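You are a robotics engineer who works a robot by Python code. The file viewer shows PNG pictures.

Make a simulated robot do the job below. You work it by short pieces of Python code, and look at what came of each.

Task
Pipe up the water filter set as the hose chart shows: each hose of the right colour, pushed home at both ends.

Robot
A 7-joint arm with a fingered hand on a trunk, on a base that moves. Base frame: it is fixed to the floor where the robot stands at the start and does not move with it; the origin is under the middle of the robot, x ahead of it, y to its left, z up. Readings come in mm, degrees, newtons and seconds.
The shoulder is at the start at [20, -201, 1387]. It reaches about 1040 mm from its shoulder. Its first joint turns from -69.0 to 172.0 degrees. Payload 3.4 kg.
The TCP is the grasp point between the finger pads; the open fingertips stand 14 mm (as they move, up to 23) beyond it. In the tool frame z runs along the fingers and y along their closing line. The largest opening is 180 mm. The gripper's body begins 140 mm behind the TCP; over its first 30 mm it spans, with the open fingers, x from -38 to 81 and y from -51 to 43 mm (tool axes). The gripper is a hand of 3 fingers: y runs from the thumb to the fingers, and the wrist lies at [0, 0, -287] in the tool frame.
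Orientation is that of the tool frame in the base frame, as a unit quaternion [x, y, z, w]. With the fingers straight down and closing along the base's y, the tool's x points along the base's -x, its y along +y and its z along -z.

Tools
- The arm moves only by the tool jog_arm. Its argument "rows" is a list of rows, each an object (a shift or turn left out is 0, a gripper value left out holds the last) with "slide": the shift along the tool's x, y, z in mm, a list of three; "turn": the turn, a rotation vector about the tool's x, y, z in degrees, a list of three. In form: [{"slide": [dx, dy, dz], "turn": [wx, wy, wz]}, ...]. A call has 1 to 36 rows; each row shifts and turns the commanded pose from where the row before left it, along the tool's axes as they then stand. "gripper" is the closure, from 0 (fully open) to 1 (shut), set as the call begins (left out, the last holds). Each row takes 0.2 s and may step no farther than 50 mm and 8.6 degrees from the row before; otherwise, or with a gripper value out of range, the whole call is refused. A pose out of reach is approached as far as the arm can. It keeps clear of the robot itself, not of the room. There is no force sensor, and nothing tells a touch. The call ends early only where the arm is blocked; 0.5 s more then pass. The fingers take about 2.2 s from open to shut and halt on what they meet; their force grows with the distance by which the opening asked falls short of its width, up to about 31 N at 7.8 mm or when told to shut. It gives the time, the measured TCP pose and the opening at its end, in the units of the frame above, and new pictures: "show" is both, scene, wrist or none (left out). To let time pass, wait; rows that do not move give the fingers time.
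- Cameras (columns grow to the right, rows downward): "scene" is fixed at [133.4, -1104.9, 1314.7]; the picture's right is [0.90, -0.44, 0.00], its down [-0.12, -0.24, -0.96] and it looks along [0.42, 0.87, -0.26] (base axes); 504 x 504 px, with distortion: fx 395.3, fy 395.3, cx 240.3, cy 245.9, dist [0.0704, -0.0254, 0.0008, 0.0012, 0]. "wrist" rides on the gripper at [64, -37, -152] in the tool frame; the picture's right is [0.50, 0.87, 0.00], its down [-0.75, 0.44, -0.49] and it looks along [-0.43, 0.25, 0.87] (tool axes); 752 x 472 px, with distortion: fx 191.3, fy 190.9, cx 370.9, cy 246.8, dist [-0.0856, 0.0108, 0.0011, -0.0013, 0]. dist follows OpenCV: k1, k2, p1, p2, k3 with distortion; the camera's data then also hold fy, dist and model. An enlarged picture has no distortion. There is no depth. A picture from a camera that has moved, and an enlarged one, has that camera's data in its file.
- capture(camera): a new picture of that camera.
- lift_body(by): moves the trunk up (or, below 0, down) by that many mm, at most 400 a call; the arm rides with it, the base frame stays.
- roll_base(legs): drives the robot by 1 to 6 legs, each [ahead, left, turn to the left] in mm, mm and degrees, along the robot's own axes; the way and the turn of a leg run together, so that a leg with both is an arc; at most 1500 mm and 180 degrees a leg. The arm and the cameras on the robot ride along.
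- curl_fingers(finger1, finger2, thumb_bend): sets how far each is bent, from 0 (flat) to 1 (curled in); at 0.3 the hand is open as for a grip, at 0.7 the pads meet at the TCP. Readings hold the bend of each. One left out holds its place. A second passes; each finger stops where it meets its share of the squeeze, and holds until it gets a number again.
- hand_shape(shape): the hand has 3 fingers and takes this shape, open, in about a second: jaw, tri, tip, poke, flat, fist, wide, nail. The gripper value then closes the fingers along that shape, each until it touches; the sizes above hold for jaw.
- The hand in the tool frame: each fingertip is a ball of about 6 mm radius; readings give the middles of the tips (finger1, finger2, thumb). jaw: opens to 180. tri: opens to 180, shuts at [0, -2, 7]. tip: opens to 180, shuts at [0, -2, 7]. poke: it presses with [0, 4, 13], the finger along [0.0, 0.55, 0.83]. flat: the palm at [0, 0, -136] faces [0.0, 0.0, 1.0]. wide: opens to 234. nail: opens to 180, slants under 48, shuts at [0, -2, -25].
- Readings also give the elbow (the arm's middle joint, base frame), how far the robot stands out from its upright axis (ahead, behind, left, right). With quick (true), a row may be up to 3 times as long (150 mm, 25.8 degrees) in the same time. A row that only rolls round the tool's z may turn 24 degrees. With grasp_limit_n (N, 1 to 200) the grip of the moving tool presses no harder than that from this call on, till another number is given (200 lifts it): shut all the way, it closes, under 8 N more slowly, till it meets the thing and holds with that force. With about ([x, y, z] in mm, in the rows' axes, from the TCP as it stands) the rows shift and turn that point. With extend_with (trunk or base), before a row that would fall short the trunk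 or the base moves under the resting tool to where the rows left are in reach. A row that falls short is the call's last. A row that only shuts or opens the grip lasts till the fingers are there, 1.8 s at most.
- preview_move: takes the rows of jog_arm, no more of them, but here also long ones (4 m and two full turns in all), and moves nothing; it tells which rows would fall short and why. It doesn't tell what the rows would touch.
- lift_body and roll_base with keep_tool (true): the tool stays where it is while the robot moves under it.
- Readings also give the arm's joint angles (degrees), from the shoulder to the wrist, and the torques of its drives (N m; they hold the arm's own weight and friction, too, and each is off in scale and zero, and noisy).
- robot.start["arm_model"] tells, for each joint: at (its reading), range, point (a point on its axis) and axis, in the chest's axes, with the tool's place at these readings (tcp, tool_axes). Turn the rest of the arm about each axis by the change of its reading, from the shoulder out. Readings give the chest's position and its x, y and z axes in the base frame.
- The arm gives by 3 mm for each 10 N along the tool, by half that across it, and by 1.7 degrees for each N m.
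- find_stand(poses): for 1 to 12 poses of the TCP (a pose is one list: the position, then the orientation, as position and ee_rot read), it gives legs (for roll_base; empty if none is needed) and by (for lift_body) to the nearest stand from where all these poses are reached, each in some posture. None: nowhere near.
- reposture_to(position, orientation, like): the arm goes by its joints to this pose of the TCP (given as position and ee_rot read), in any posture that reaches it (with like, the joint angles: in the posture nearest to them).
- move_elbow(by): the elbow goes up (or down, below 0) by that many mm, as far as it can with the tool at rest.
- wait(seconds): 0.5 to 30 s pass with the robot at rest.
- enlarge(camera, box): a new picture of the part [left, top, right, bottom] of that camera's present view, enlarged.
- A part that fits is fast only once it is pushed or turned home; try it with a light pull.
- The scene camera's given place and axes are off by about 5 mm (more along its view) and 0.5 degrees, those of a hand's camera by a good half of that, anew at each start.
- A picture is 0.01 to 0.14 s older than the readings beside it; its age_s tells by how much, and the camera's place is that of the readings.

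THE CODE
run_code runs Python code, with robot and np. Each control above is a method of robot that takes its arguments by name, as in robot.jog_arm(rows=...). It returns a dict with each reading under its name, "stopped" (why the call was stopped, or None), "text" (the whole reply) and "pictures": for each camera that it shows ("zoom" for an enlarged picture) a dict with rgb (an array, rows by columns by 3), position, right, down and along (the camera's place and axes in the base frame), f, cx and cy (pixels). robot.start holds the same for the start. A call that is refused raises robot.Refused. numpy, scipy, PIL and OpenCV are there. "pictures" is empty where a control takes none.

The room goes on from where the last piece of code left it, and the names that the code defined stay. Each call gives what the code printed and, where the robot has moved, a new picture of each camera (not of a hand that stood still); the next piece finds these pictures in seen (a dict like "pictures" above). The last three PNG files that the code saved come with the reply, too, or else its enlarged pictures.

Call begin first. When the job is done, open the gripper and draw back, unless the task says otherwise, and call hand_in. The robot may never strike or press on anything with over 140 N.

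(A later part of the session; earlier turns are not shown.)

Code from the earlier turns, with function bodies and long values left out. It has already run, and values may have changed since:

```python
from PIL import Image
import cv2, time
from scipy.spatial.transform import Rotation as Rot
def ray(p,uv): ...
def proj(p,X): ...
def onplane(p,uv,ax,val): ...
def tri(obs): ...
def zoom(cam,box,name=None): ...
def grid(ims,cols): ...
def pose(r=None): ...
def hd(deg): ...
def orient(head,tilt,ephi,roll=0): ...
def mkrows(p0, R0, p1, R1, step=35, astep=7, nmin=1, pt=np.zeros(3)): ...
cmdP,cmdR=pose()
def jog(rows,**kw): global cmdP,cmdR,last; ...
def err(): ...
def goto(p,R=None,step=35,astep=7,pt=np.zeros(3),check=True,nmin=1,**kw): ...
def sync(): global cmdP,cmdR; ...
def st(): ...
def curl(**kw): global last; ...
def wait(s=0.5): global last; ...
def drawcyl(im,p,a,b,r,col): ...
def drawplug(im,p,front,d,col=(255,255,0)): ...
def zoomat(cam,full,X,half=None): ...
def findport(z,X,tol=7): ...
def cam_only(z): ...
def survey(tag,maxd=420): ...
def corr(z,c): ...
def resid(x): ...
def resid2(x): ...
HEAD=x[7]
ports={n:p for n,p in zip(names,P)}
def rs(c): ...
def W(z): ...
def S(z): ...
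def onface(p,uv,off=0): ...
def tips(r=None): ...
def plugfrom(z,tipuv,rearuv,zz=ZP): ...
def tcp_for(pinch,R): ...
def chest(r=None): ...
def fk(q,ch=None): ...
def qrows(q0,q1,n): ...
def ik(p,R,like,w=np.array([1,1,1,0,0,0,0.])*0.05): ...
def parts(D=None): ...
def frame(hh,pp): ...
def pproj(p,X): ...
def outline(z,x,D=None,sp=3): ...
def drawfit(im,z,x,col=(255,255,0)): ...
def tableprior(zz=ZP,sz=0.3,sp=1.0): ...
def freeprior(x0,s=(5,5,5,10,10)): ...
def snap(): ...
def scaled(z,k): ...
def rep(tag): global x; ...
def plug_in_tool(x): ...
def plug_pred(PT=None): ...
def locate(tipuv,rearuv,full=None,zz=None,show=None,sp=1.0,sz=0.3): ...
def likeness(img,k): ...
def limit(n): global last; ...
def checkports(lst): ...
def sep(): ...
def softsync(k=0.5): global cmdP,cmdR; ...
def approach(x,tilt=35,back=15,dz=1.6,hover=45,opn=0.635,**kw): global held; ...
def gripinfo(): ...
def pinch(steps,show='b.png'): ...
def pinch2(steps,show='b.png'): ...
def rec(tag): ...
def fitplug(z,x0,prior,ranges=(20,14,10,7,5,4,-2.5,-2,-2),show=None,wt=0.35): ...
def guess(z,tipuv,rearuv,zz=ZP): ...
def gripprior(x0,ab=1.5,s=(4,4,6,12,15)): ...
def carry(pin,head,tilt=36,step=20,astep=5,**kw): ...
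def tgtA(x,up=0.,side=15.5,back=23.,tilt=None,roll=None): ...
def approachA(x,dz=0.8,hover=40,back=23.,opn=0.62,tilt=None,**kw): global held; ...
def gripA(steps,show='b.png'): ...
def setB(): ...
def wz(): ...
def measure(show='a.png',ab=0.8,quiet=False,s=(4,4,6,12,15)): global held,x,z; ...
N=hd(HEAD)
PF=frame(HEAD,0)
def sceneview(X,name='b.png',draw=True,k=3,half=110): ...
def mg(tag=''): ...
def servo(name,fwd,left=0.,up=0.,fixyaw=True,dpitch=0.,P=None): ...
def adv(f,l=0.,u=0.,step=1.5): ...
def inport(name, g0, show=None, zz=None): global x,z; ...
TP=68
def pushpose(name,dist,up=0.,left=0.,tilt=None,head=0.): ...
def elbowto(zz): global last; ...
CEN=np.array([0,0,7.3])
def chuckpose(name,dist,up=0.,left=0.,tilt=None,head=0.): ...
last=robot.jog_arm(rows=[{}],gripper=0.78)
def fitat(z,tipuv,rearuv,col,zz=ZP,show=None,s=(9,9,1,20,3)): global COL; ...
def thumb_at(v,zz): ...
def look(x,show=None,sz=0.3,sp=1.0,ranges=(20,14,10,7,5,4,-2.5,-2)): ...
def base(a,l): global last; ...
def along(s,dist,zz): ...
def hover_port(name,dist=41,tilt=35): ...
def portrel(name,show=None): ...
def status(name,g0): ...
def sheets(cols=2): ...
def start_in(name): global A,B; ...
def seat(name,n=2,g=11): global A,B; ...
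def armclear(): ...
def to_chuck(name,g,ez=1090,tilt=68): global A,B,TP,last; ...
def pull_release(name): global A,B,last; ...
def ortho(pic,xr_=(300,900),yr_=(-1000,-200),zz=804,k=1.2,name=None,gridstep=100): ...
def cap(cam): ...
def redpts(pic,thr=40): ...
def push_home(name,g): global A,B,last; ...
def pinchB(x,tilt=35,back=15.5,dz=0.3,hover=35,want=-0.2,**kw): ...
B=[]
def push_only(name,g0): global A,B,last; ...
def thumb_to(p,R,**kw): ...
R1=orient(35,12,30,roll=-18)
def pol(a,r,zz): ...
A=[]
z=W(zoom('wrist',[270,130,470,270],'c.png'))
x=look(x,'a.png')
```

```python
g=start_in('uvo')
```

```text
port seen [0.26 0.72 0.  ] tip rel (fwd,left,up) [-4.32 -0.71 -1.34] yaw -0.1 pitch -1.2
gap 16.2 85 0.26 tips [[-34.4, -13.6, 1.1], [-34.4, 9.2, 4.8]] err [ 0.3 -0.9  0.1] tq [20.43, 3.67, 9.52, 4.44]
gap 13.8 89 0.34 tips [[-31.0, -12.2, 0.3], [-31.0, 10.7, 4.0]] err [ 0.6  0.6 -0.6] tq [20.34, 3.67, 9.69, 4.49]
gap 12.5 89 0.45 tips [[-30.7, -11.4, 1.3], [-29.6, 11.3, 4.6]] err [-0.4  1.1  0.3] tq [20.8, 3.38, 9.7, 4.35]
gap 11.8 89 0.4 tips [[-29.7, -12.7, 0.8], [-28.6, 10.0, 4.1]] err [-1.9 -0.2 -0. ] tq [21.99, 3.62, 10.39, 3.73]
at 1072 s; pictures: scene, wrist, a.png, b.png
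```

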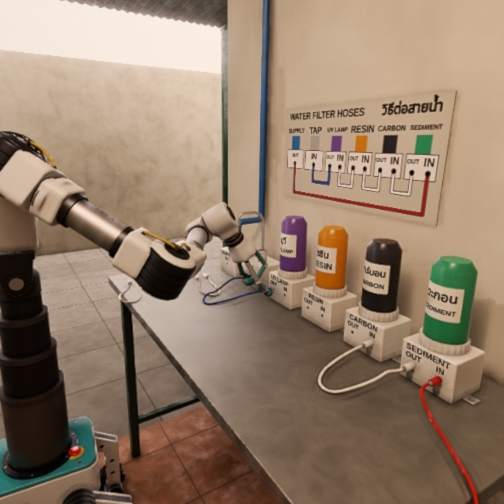

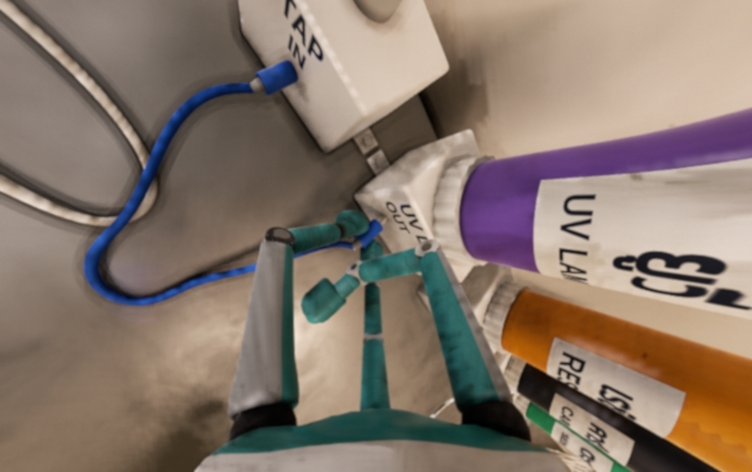

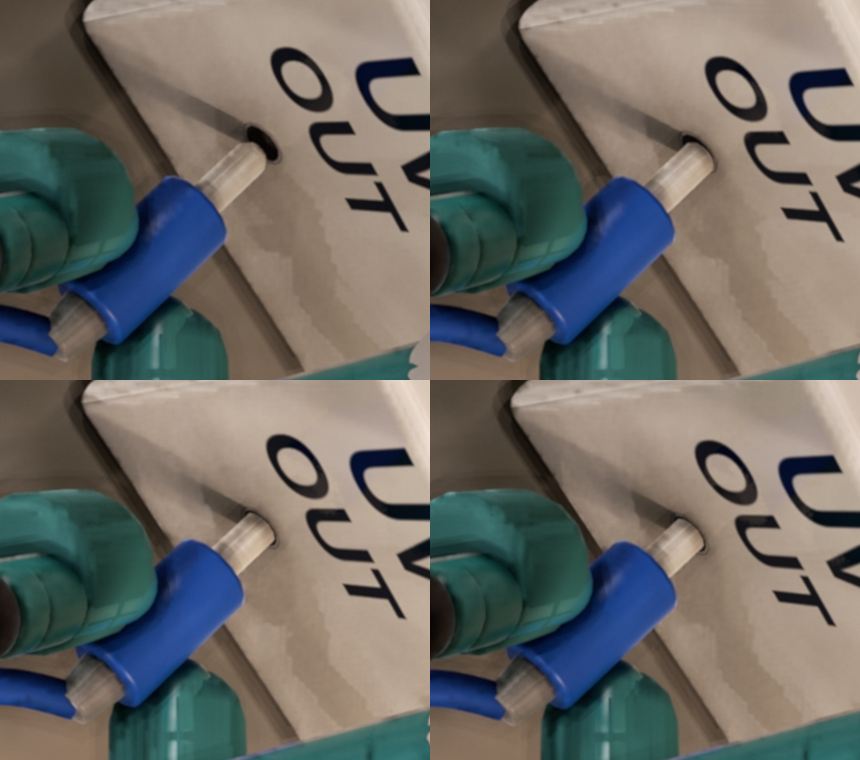

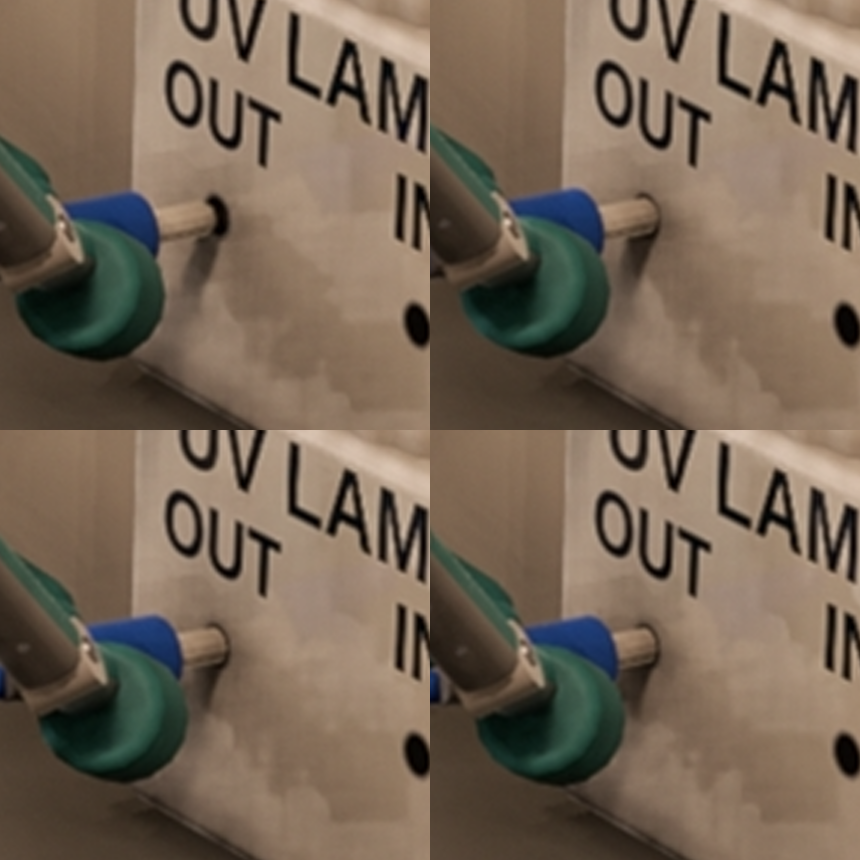

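```python
print(robot.start['arm_model'][6] if isinstance(robot.start['arm_model'],list) else [j['range'] for j in robot.start['arm_model']['joints']] if 'joints' in robot.start['arm_model'] else robot.start['arm_model'])
def chuckpose(name,dist,up=0.,left=0.,tilt=None,head=None,roll=None):
    R=orient(HEAD+(CH if head is None else head),tilt or TP,30); R=Rot.from_rotvec(R.apply([0,0,1.])*np.radians(CRO if roll is None else roll))*R
    return ports[name]+PF@np.array([-dist,left,up])-R.apply(CEN),R
CH=0;CRO=0
for h,r in [(0,0),(-15,0),(-10,15),(0,20)]:
    p,R=chuckpose('uvo',29,40,head=h,roll=r); p2,_=chuckpose('uvo',29,0,head=h,roll=r)
    rows=mkrows(cmdP,cmdR,p,R,35,7)+mkrows(p,R,p2,R,35,7)
    print(h,r,robot.preview_move(rows=rows)['text'][:300])
```

```text
{'at': [61.15, 112.93, -51.25, 119.52, -75.08, 94.71, 100.88], 'range': [[-66.0, 170.0], [-23.0, 147.0], [-147.0, 147.0], [2.0, 144.0], [-164.0, 164.0], [-115.0, 115.0], [-172.0, 172.0]], 'point': [[19.3, -117.5, 1.3], [19.3, -192.4, 1.8], [-20.1, -298.6, 24.1], [-82.2, -556.1, 82.8], [34.2, -565.0, 100.8], [257.9, -454.0, 119.7], [258.1, -454.7, 64.8]], 'axis': [[0.0, -1.0, 0.0062], [-0.4821, -0.0054, -0.8761], [-0.3414, -0.9198, 0.1935], [-0.129, 0.2498, 0.9597], [0.9784, 0.1898, 0.0821], [-0.1894, 0.9818, -0.0127], [0.0024, -0.0125, -0.9999]], 'slides': [False, False, False, False, False, False, False], 'tcp': [258.6, -457.6, -167.4], 'tool_axes': [[-1.0, -0.0006, -0.0024], [-0.0006, 0.9999, -0.0125], [0.0024, -0.0125, -0.9999]]}
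0 0 every row is in reach
fingertips at the last pose, as now bent (base frame): [[642.0, -74.0, 829.0], [730.0, -79.0, 832.0], [726.0, -56.0, 835.0]]
-15 0 every row is in reach
fingertips at the last pose, as now bent (base frame): [[643.0, -51.0, 829.0], [727.0, -79.0, 831.0], [729.0, -55.0, 835.0]]
-10 15 every row is in reach
fingertips at the last pose, as now bent (base frame): [[643.0, -48.0, 830.0], [727.0, -76.0, 829.0], [729.0, -55.0, 838.0]]
0 20 every row is in reach
fingertips at the last pose, as now bent (base frame): [[642.0, -59.0, 831.0], [728.0, -76.0, 828.0], [727.0, -54.0, 839.0]]
at 1072 s; pictures: scene, wrist
```

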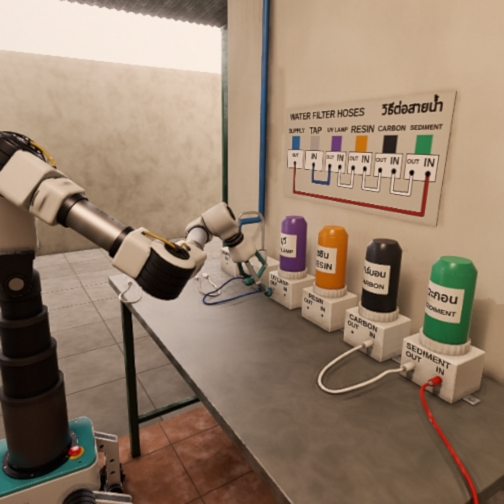

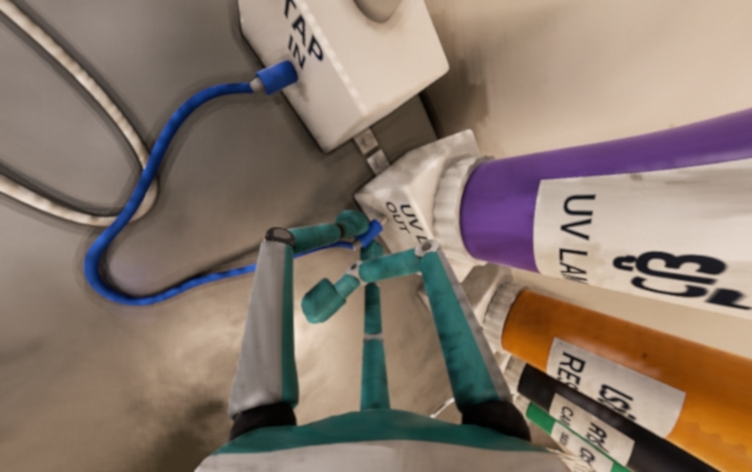

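```python
def to_chuck1(name,g,ez=1090,tilt=68,ch=0,cro=0):
    global A,B,last,TP,CH,CRO
    TP=tilt; CH=ch; CRO=cro; A=[];B=[]
    goto(cmdP+PF@np.array([-5,0,16]),step=6,check=False); goto(cmdP+PF@np.array([-28,0,35]),step=15)
    limit(200); curl(finger2=0.45,thumb_bend=0.45); curl(finger1=0.6); wait(1.5)
    last=robot.jog_arm(rows=[{}],gripper=0.79)
    sync(); goto(*chuckpose(name,g+28,50)); 
    if last['elbow'][2]<ez: elbowto(ez)
    armclear(); softsync(); goto(*chuckpose(name,g+20,20,-cro/7),step=10); wait(); softsync()
    g=status(name,g); Image.fromarray(z['rgb']).save('a.png'); Image.fromarray(B[-1]).save('b.png'); return g
def to_chuck2(name,g):
    global A,B
    goto(*chuckpose(name,g+19,8,-CRO/7),step=6,check=False)
    goto(*chuckpose(name,g+18.5,-1.0),step=5,check=False); wait(); softsync(); armclear()
    g=status(name,g); v=(x[:3]-18.5*frame(x[3],x[4])[:,0]-ports[name])@PF; print('plug at grip',v.round(1),'centre',((cmdP+cmdR.apply(CEN)-ports[name])@PF).round(1))
    Image.fromarray(z['rgb']).save('a.png'); Image.fromarray(B[-1]).save('b.png'); return g
adv(0,0,-0.8)
g=seat('uvo',n=1)
if g<12.6: g=to_chuck1('uvo',11,ch=-12,cro=15)
```

```text
gap 10.5 82 0.37 tips [[-27.1, -10.9, -0.6], [-25.8, 10.8, 3.2]] err [-1.6  0.7 -0.1] tq [22.69, 3.34, 10.78, 3.39]
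gap 10.8 126 1.05 tips [[-27.3, -16.5, 0.7], [-28.2, 17.4, 1.2]] err [-0.6 -0.   0.3] tq [20.99, 2.98, 9.52, 4.31]
gap 10.7 128 1.02 tips [[-27.3, -16.4, 0.7], [-28.2, 17.5, 1.2]] err [-0.6  0.1  0.3] tq [20.99, 2.96, 9.53, 4.34]
arm pts z [1031.  987.  999.  979.] x [298. 352. 446. 497.] q [47.2, 39.3, -86.6, 108.9, -21.9, -76.4, 172.3]
gap 10.8 78 0.6 tips [[-22.2, -13.2, 43.0], [-40.9, -20.9, 4.6], [-28.0, 19.0, 15.8]] err [ 0.2 -1.4  0.6] tq [17.46, 3.72, 8.21, 5.17]
at 1090 s; pictures: scene, wrist, a.png, b.png
```

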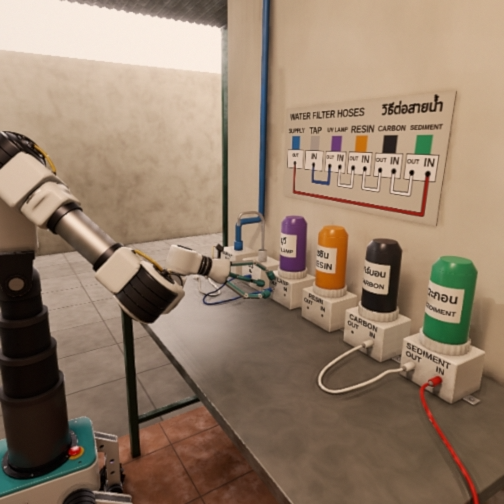

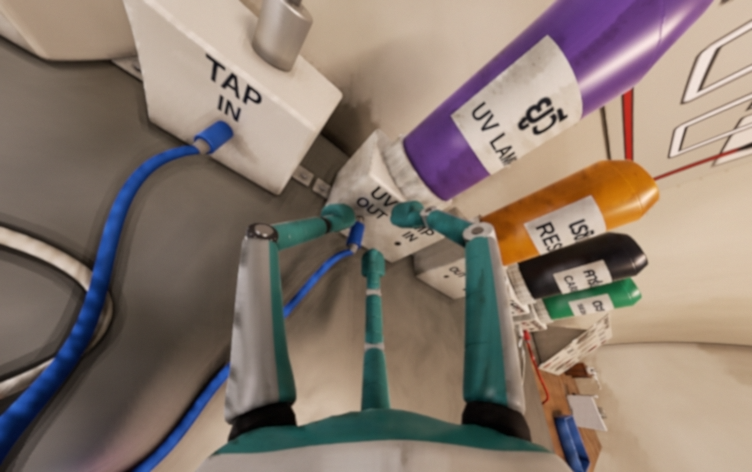

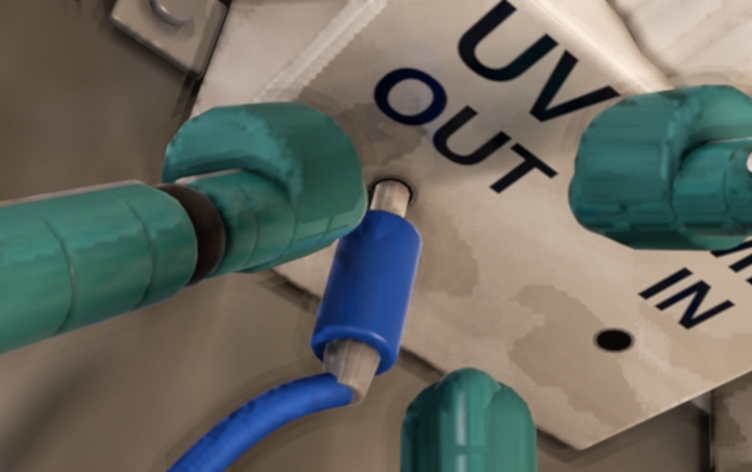

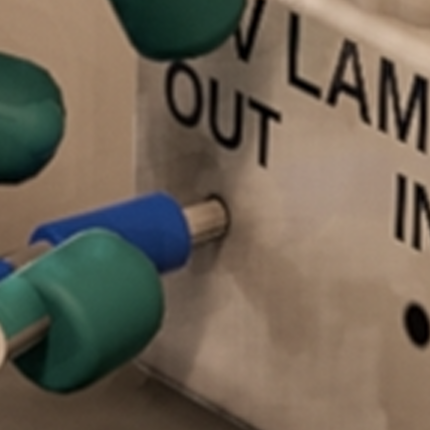

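```python
g=to_chuck2('uvo',9.5)
```

```text
arm pts z [979. 934. 949. 929.] x [263. 329. 457. 508.] q [35.4, 34.4, -75.0, 99.9, -28.9, -68.2, 168.3]
gap 12.5 72 0.49 tips [[-18.7, -7.8, 21.7], [-37.2, -15.7, -16.8], [-24.3, 24.3, -5.6]] err [0.5 0.2 0.4] tq [16.92, 3.34, 7.58, 5.86]
plug at grip [-31.    1.6  -0.5] centre [-27.5   0.2  -0.6]
at 1092 s; pictures: scene, wrist, a.png, b.png
```

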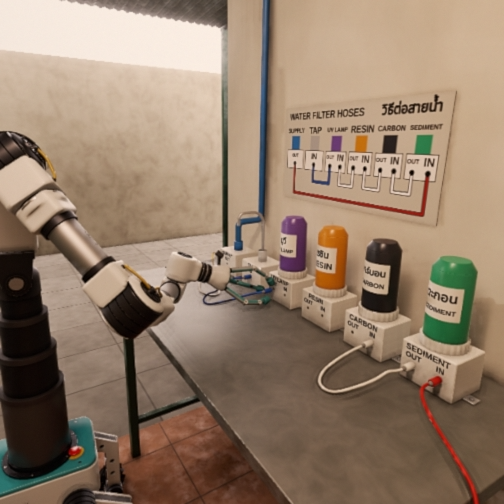

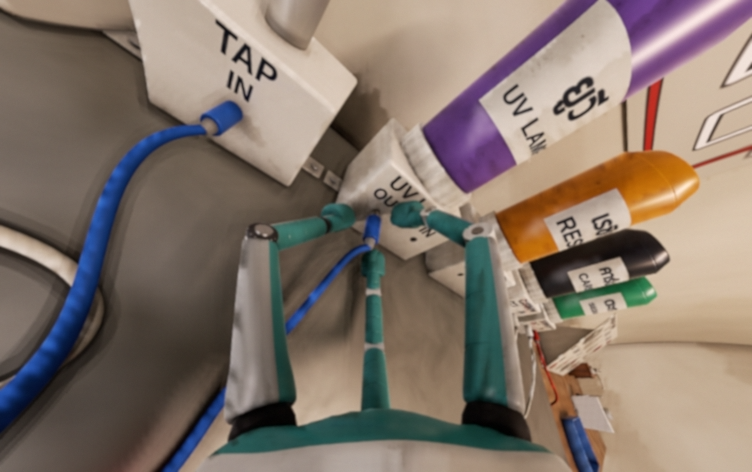

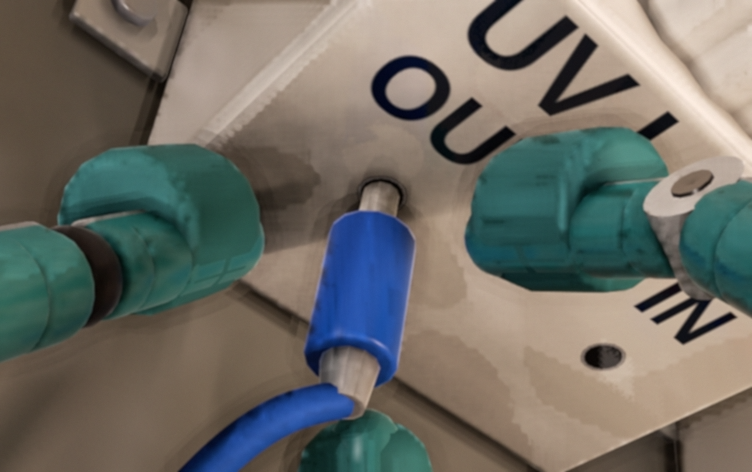

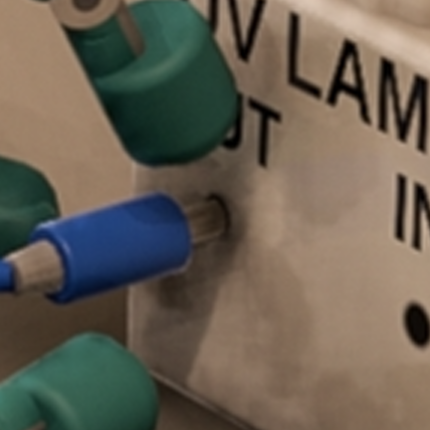

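```python
goto(cmdP+PF@np.array([-0.7,1.0,0]),check=False)
g=push_home('uvo',11.0)
```

```text
gap 11.2 38 0.44 tips [[-24.5, -2.9, 8.5], [-32.5, -6.1, -8.2], [-27.6, 13.2, -2.7]] err [0.4 0.2 0.1] tq [15.26, 3.65, 6.89, 5.56]
radial 11.4
  pushed 4.0 moved 2.1 err -1.6 [14.7, 2.86, 6.71, 4.7]
  pushed 8.0 moved 6.7 err -1.0 [14.47, 1.95, 6.02, 4.99]
  pushed 10.5 moved 6.2 err -4.0 [15.26, 1.39, 6.06, 4.85]
  pushed 13.0 moved 6.4 err -6.3 [16.59, 0.73, 6.36, 5.18]
  pushed 15.5 moved 8.6 err -6.6 [17.65, 0.95, 6.6, 5.09]
  pushed 18.0 moved 10.4 err -7.3 [19.17, 0.08, 7.14, 5.15]
  pushed 20.5 moved 14.4 err -5.7 [17.27, 1.33, 6.96, 4.76]
  pushed 23.0 moved 14.8 err -7.9 [19.88, 0.93, 7.88, 5.01]
gap 0.0 35 0.26 tips [[-11.0, -3.4, 9.2], [-18.0, -7.2, -7.7], [-13.9, 11.4, -1.8]] err [-7.9 -0.1  0.3] tq [19.88, 0.93, 7.88, 5.01]
at 1107 s; pictures: scene, wrist, a.png, b.png
```

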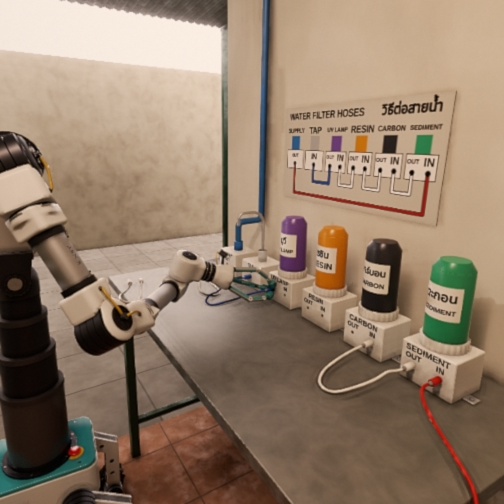

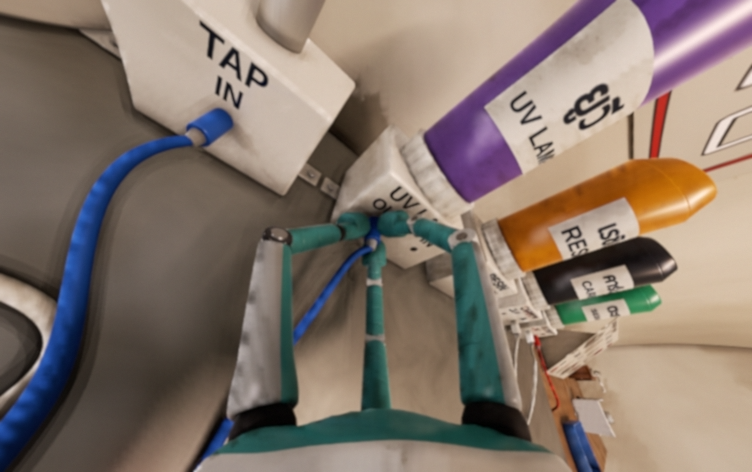

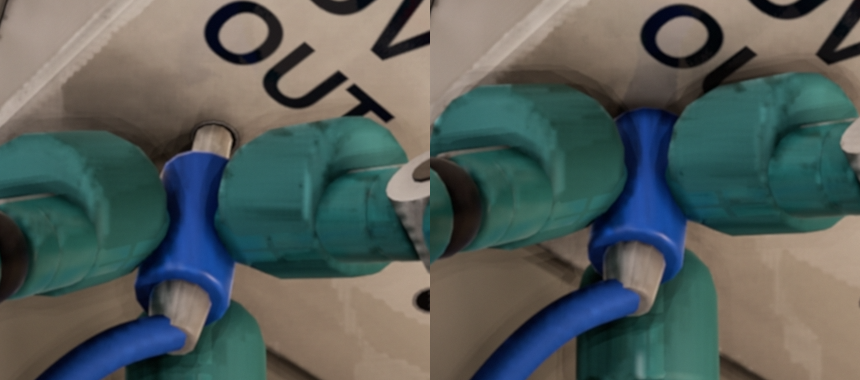

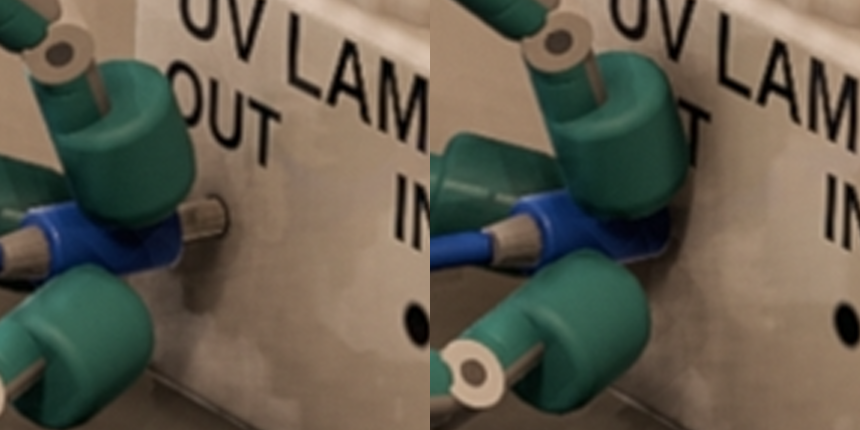

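```python
armclear()
A=[];B=[]
e=err()[0]@N; adv(e-2.8,step=4); g1=status('uvo',0); armclear()
adv(2.3,step=4); last=robot.jog_arm(rows=[{}],gripper=0.79); wait(); g2=status('uvo',0)
adv(-8,-1.5,22,step=8); armclear(); elbowto(1080); adv(-20,0,35,step=15); sheets(); armclear()
```

```text
arm pts z [925. 896. 951. 931.] x [213. 297. 472. 522.] q [22.5, 24.6, -54.0, 96.0, -34.3, -59.8, 152.6]
gap -3.4 49 0.4 tips [[-13.7, -2.6, 10.8], [-20.0, -7.6, -5.4], [-16.1, 11.1, -1.2]] err [ 0.7 -0.4  0.8] tq [12.34, 1.67, 4.15, 7.0]
arm pts z [923. 893. 950. 930.] x [214. 298. 472. 522.] q [21.9, 24.9, -53.7, 96.8, -34.8, -59.8, 152.7]
gap -0.9 113 0.46 tips [[-5.7, -7.7, 21.9], [-24.4, -14.8, -17.4], [-10.5, 25.1, -7.0]] err [ 0.  -0.1 -0. ] tq [14.73, 2.23, 5.85, 7.22]
arm pts z [926. 903. 972. 951.] x [213. 296. 463. 514.] q [22.2, 26.0, -53.7, 101.1, -32.5, -62.8, 150.3]
arm pts z [ 990.  961. 1009.  989.] x [264. 327. 444. 495.] q [35.9, 36.4, -72.0, 109.6, -25.1, -74.0, 161.8]
at 1116 s; pictures: scene, wrist, a.png, b.png
```

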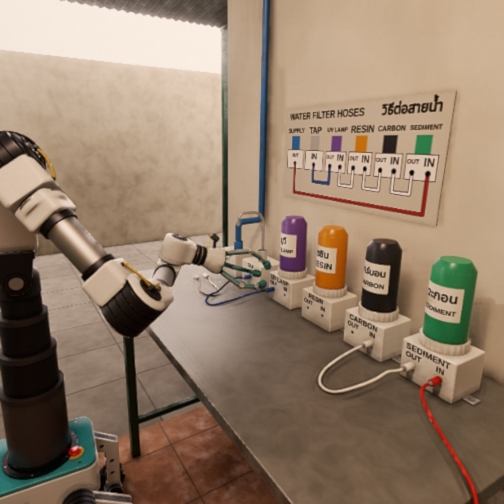

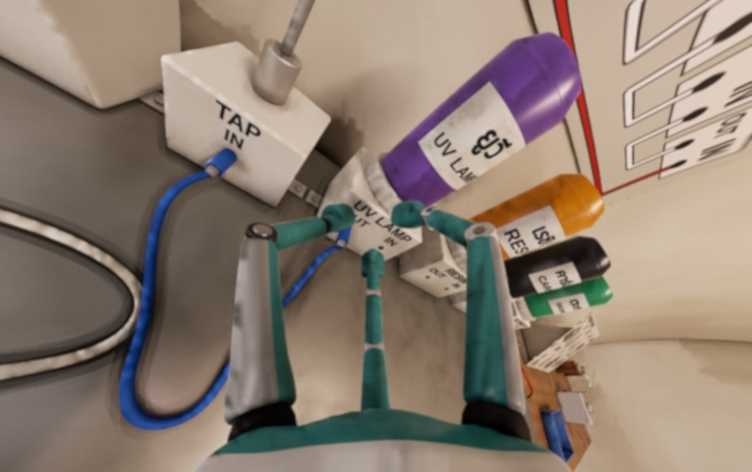

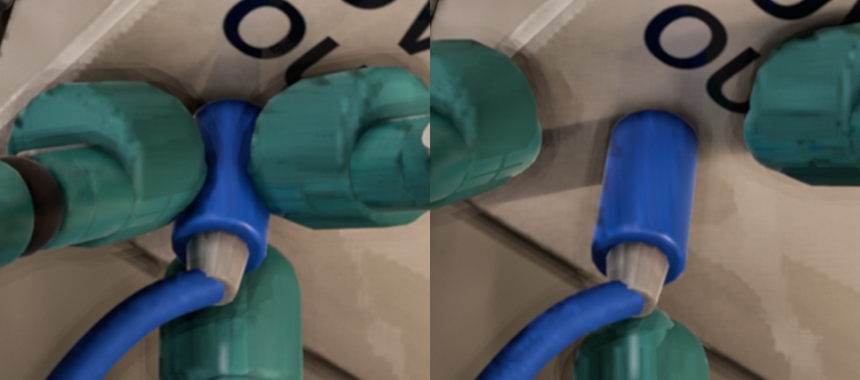

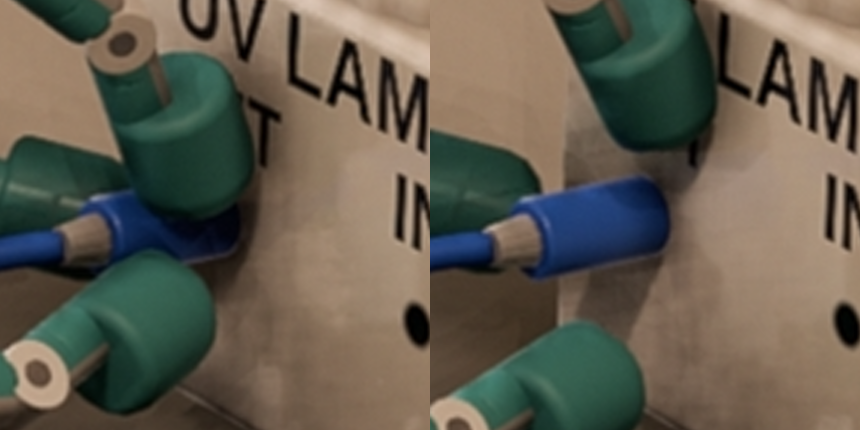

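```python
CH=0;CRO=0
sync(); goto([660,-60,930],orient(HEAD+10,45,30)); goto([560,20,950],orient(30,25,30)); setB(); st()
if last['elbow'][2]<1100: elbowto(1130)
carry([500,80,930],45,15); wait(); st()
Fw=cap('wrist'); ortho(Fw,name='c.png',xr_=(280,780),yr_=(-150,400),k=1.7,gridstep=50)
```

```text
[1.0, 0.63, 0.63]
t 1125.5 pos [559.6, 20.7, 950.3] err [-0.4  0.7  0.3] [-0.24  0.31 -0.32] q [62.2, 41.1, -70.6, 134.2, 52.6, -90.8, 114.7] elb [342.6, -369.0, 1114.1]
t 1127.5 pos [505.8, 84.2, 938.8] err [ 1.68  0.1  -0.32] [-0.32  0.26 -0.16] q [67.0, 30.9, -73.8, 131.3, 64.3, -96.5, 108.3] elb [384.7, -311.3, 1115.0]
at 1127 s; pictures: scene, wrist, c.png
```

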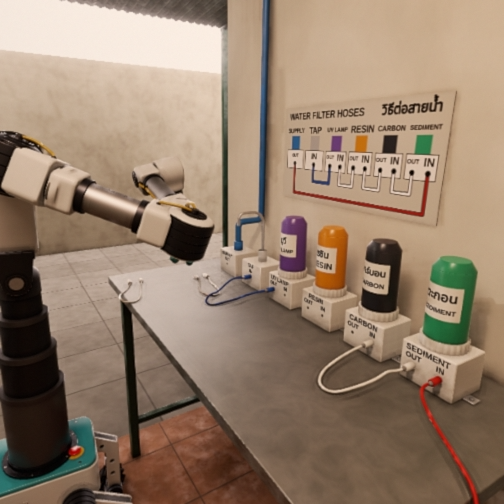

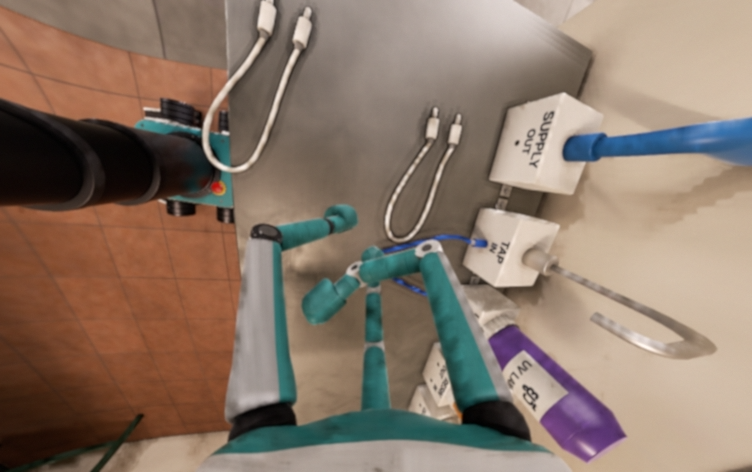

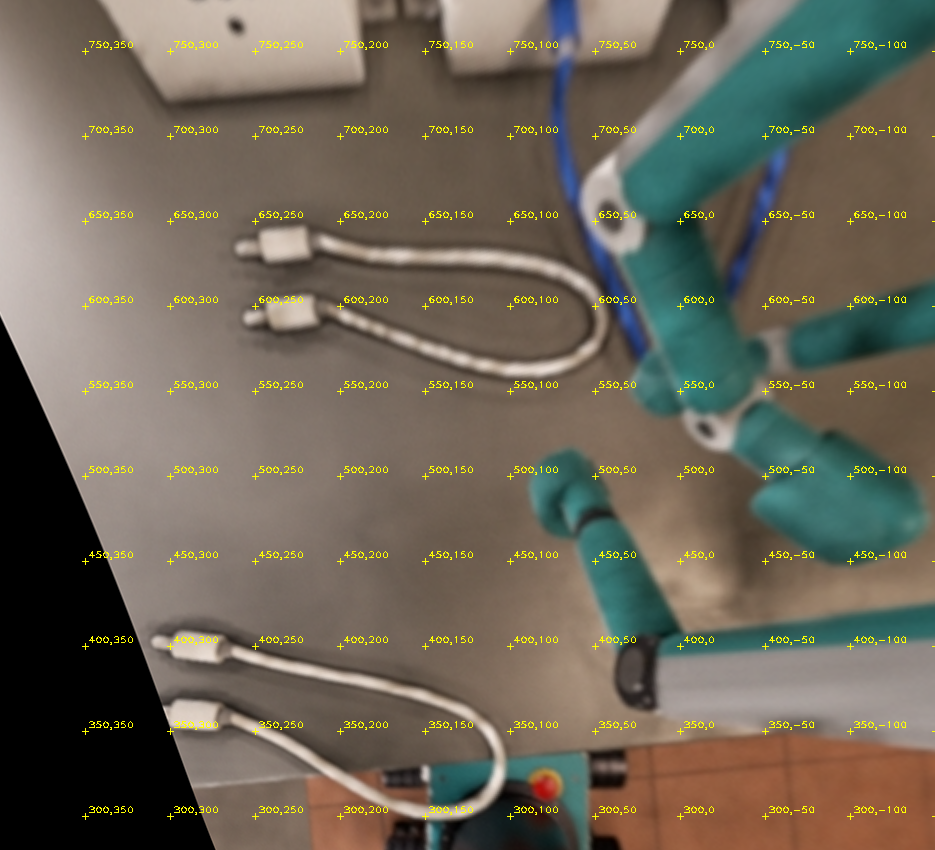

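```python
curl(finger2=0.45,thumb_bend=0.45); wait(); print(last['fingertips'],sep())
def combpose(mid,axis,zz,tilt=15,flip=False):
    # axis: heading from the apex to the plugs
    ft=np.array(last['fingertips']); m=(ft[1]+ft[2])/2; v=ft[2]-ft[1]
    R=orient(axis-90+(180 if flip else 0),tilt,30); w=R.apply(v); want=hd(axis)*(-1 if flip else 1)
    R=Rot.align_vectors([want],[w/np.linalg.norm(w)])[0]*R
    return np.array([mid[0],mid[1],zz])-R.apply(m),R,m
def comb(mid,axis,zz,tilt=15,flip=False,**kw):
    p,R,m=combpose(mid,axis,zz,tilt,flip); return goto(p,R,pt=m,**kw)
sync(); comb((602,120),82,850); wait(); st(); print(tips().round(1))
ortho(cap('wrist'),name='c.png',xr_=(450,750),yr_=(-50,350),k=2,gridstep=50)
```

```text
[[-38.7, -21.8, -70.4], [-54.5, 30.8, 7.3], [-0.1, -61.8, 7.0]] 107.4
t 1131.7 pos [629.1, 116.4, 864.8] err [-1.16 -0.12 -0.23] [-0.05 -0.16 -0.07] q [62.9, 13.6, -76.4, 100.6, 47.6, -100.0, 145.9] elb [410.0, -201.5, 1078.6]
[[568.3 124.4 921.1]
 [593.4  66.7 849.7]
 [608.4 173.1 849.7]]
at 1132 s; pictures: scene, wrist, c.png
```

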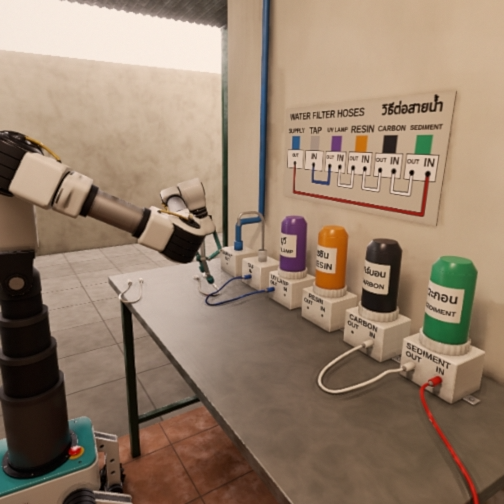

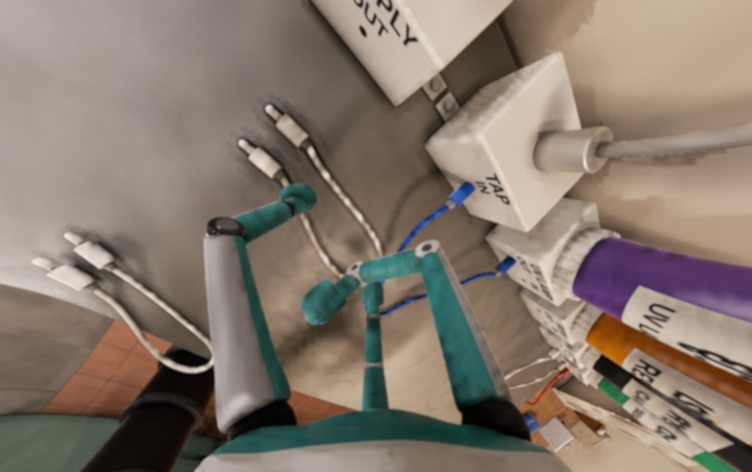

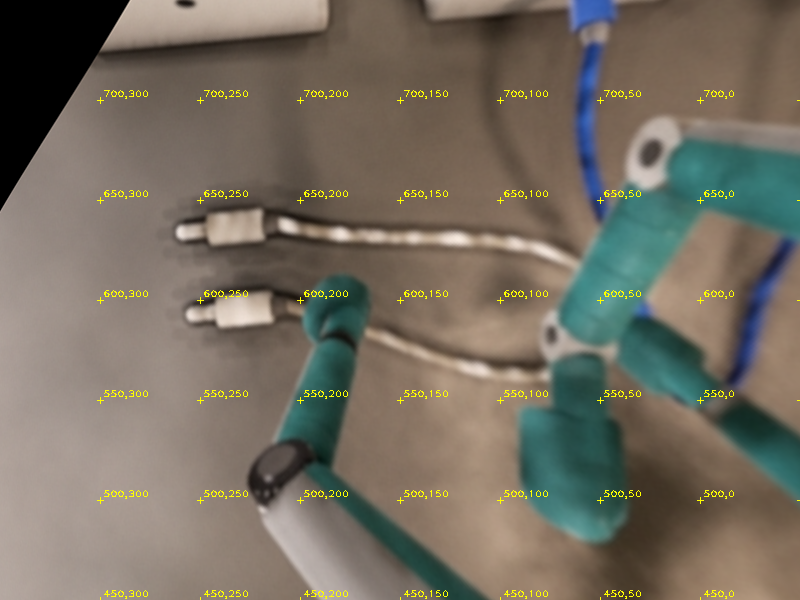

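```python
softsync(); comb((602,123),82,820,step=15); wait(); softsync(); comb((602,123),82,809,step=4,check=False); wait(); print(tips().round(1),err()[0])
comb((540,135),84,808.7,step=10); wait(); print(tips().round(1),err()[0]); zoom('scene',[150,240,290,340],'a.png')
comb((470,130),88,808.7,step=10); wait(); print(tips().round(1),err()[0]); st()
ortho(cap('wrist'),name='c.png',xr_=(300,700),yr_=(-100,400),k=1.6,gridstep=50)
```

```text
[[569.6 128.7 880.5]
 [594.7  71.  809.1]
 [609.7 177.4 809.1]] [0.14 1.18 0.17]
[[508.1 139.1 880.7]
 [535.3  82.7 809.1]
 [546.6 189.5 809.5]] [0.84 0.99 0.67]
[[437.9 131.  882.3]
 [468.3  76.6 810.4]
 [472.7 183.9 811.1]] [0.53 0.01 2.07]
t 1139.8 pos [499.0, 129.5, 825.8] err [0.53 0.01 2.07] [ 0.39 -0.04 -0.34] q [55.1, 16.9, -83.8, 119.4, 41.1, -103.9, 155.5] elb [375.0, -220.3, 1028.0]
at 1140 s; pictures: scene, wrist, a.png, c.png
```

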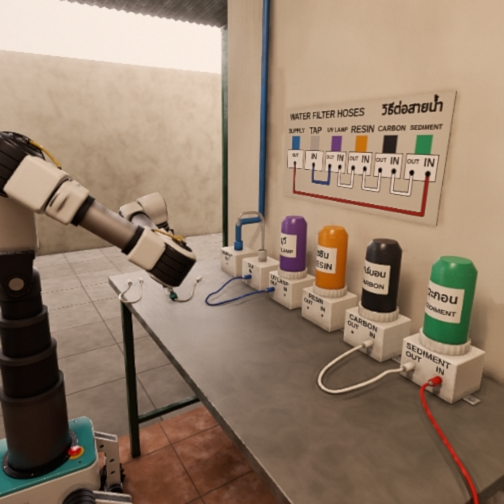

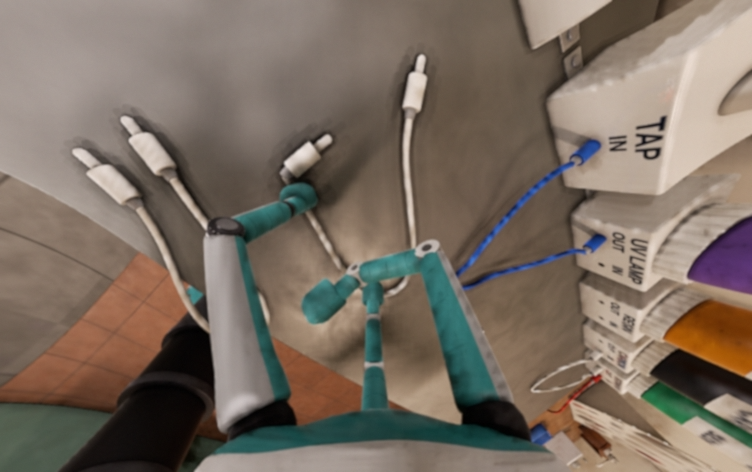

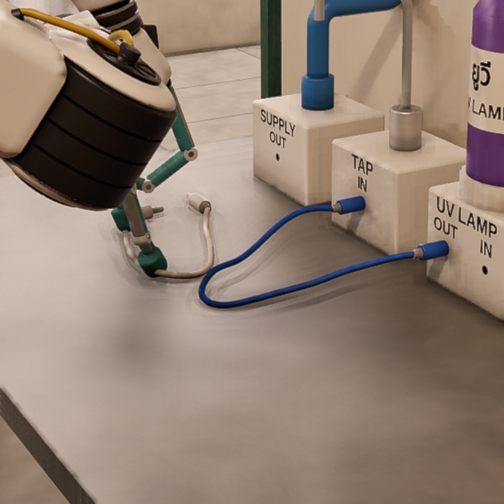

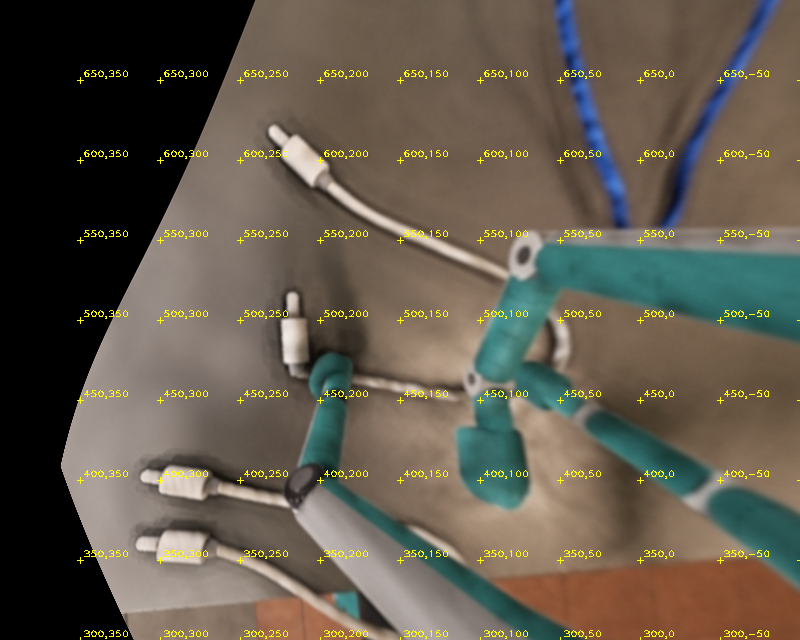

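```python
A=[]
for yy in (80,20,-60,-140):
    comb((458,yy),90,808.2,step=12); print(tips()[1:].round(1).tolist(),err()[0]); A.append(cv2.resize(cap('scene')['rgb'][250:400,120:320],None,fx=2.4,fy=2.4))
Image.fromarray(grid(A,2)).save('a.png'); st()
ortho(cap('wrist'),name='c.png',xr_=(300,700),yr_=(-300,200),k=1.6,gridstep=50)
```

```text
[[457.4, 26.5, 807.4], [456.7, 135.6, 808.1]] [-0.57  0.02 -0.33]
[[457.7, -34.7, 807.5], [457.1, 74.5, 808.0]] [-0.65  0.02 -0.43]
[[459.1, -114.3, 809.1], [458.5, -5.1, 809.6]] [0.75 0.42 1.17]
[[458.4, -193.8, 808.7], [457.8, -84.6, 809.2]] [0.05 0.92 0.77]
t 1147.0 pos [486.9, -139.7, 824.1] err [0.05 0.92 0.77] [ 0.23 -0.08  0.32] q [48.9, 60.1, -76.6, 138.2, 43.5, -85.5, 136.2] elb [236.0, -457.7, 1107.9]
at 1147 s; pictures: scene, wrist, a.png, c.png
```

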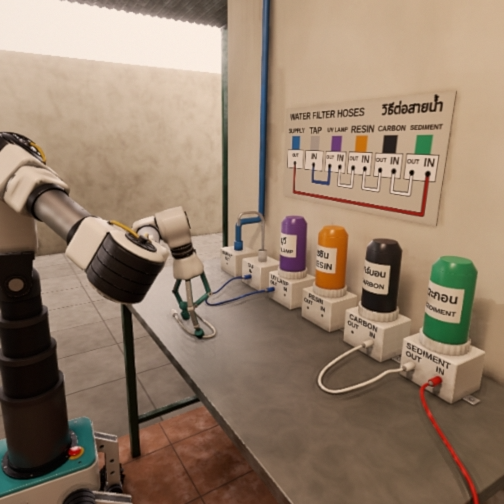

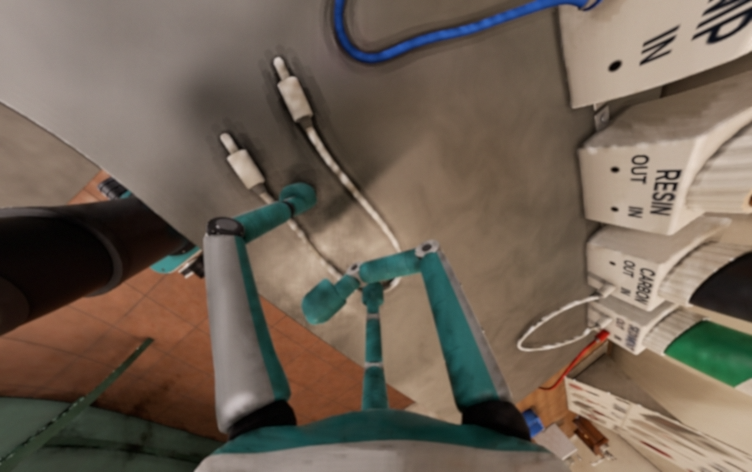

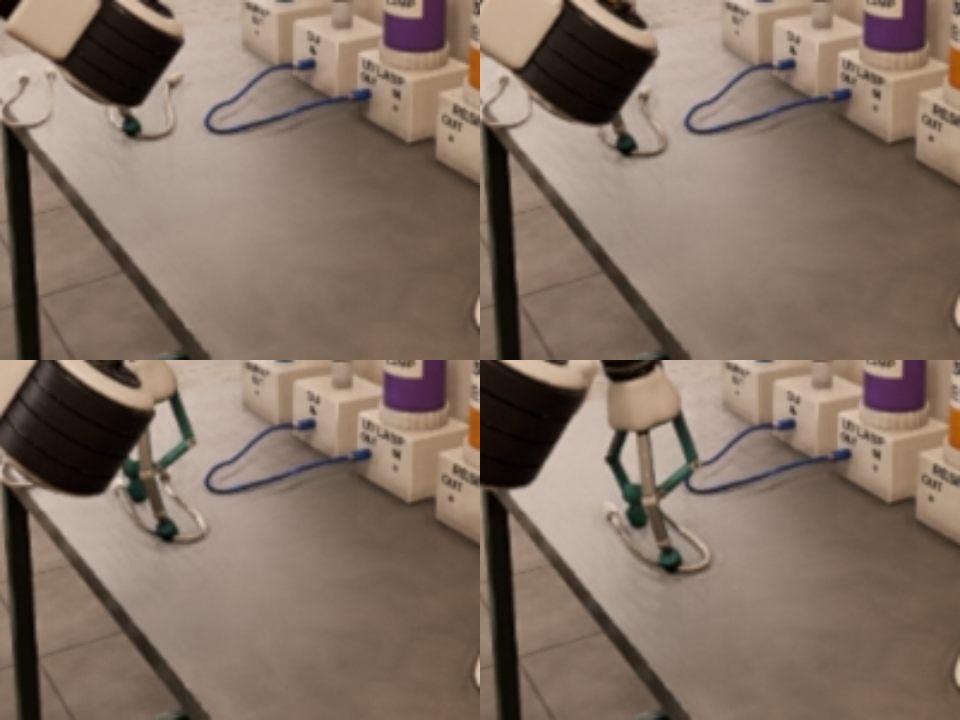

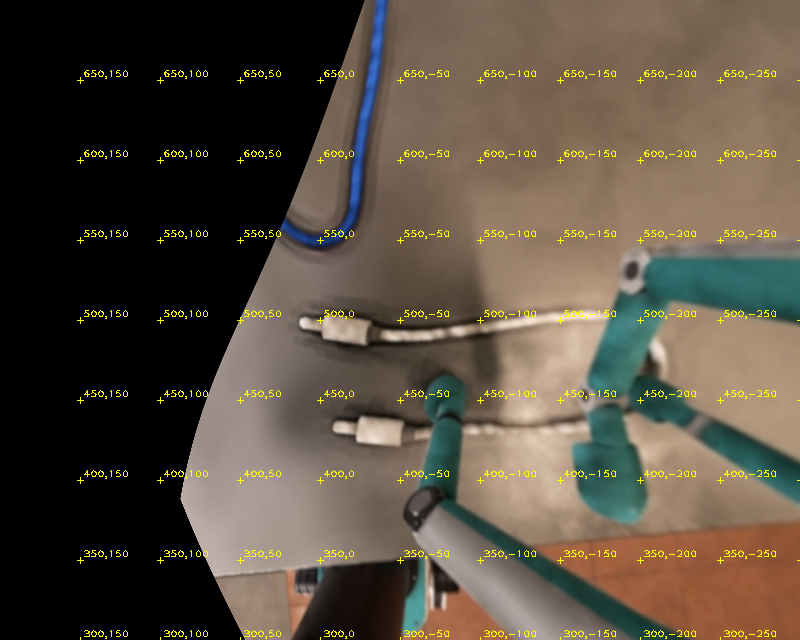

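```python
comb((480,-220),95,808.2,step=12); comb((540,-320),105,808.2,step=12); wait(); print(tips()[1:].round(1).tolist(),err()[0])
goto(cmdP+[-2,4,45],step=15); wait(); st()
ortho(cap('wrist'),name='c.png',xr_=(380,800),yr_=(-550,-50),k=1.6,gridstep=50)
zoom('scene',[180,280,400,440],'a.png')
```

```text
[[555.0, -371.6, 807.7], [526.3, -266.3, 808.0]] [ 0.58  1.13 -0.23]
t 1153.9 pos [566.0, -308.7, 868.3] err [-0.02  0.43 -0.03] [ 0.3  -0.09  0.25] q [57.1, 76.0, -70.2, 122.1, 67.2, -69.7, 92.5] elb [178.7, -506.0, 1192.6]
at 1154 s; pictures: scene, wrist, c.png, a.png
```

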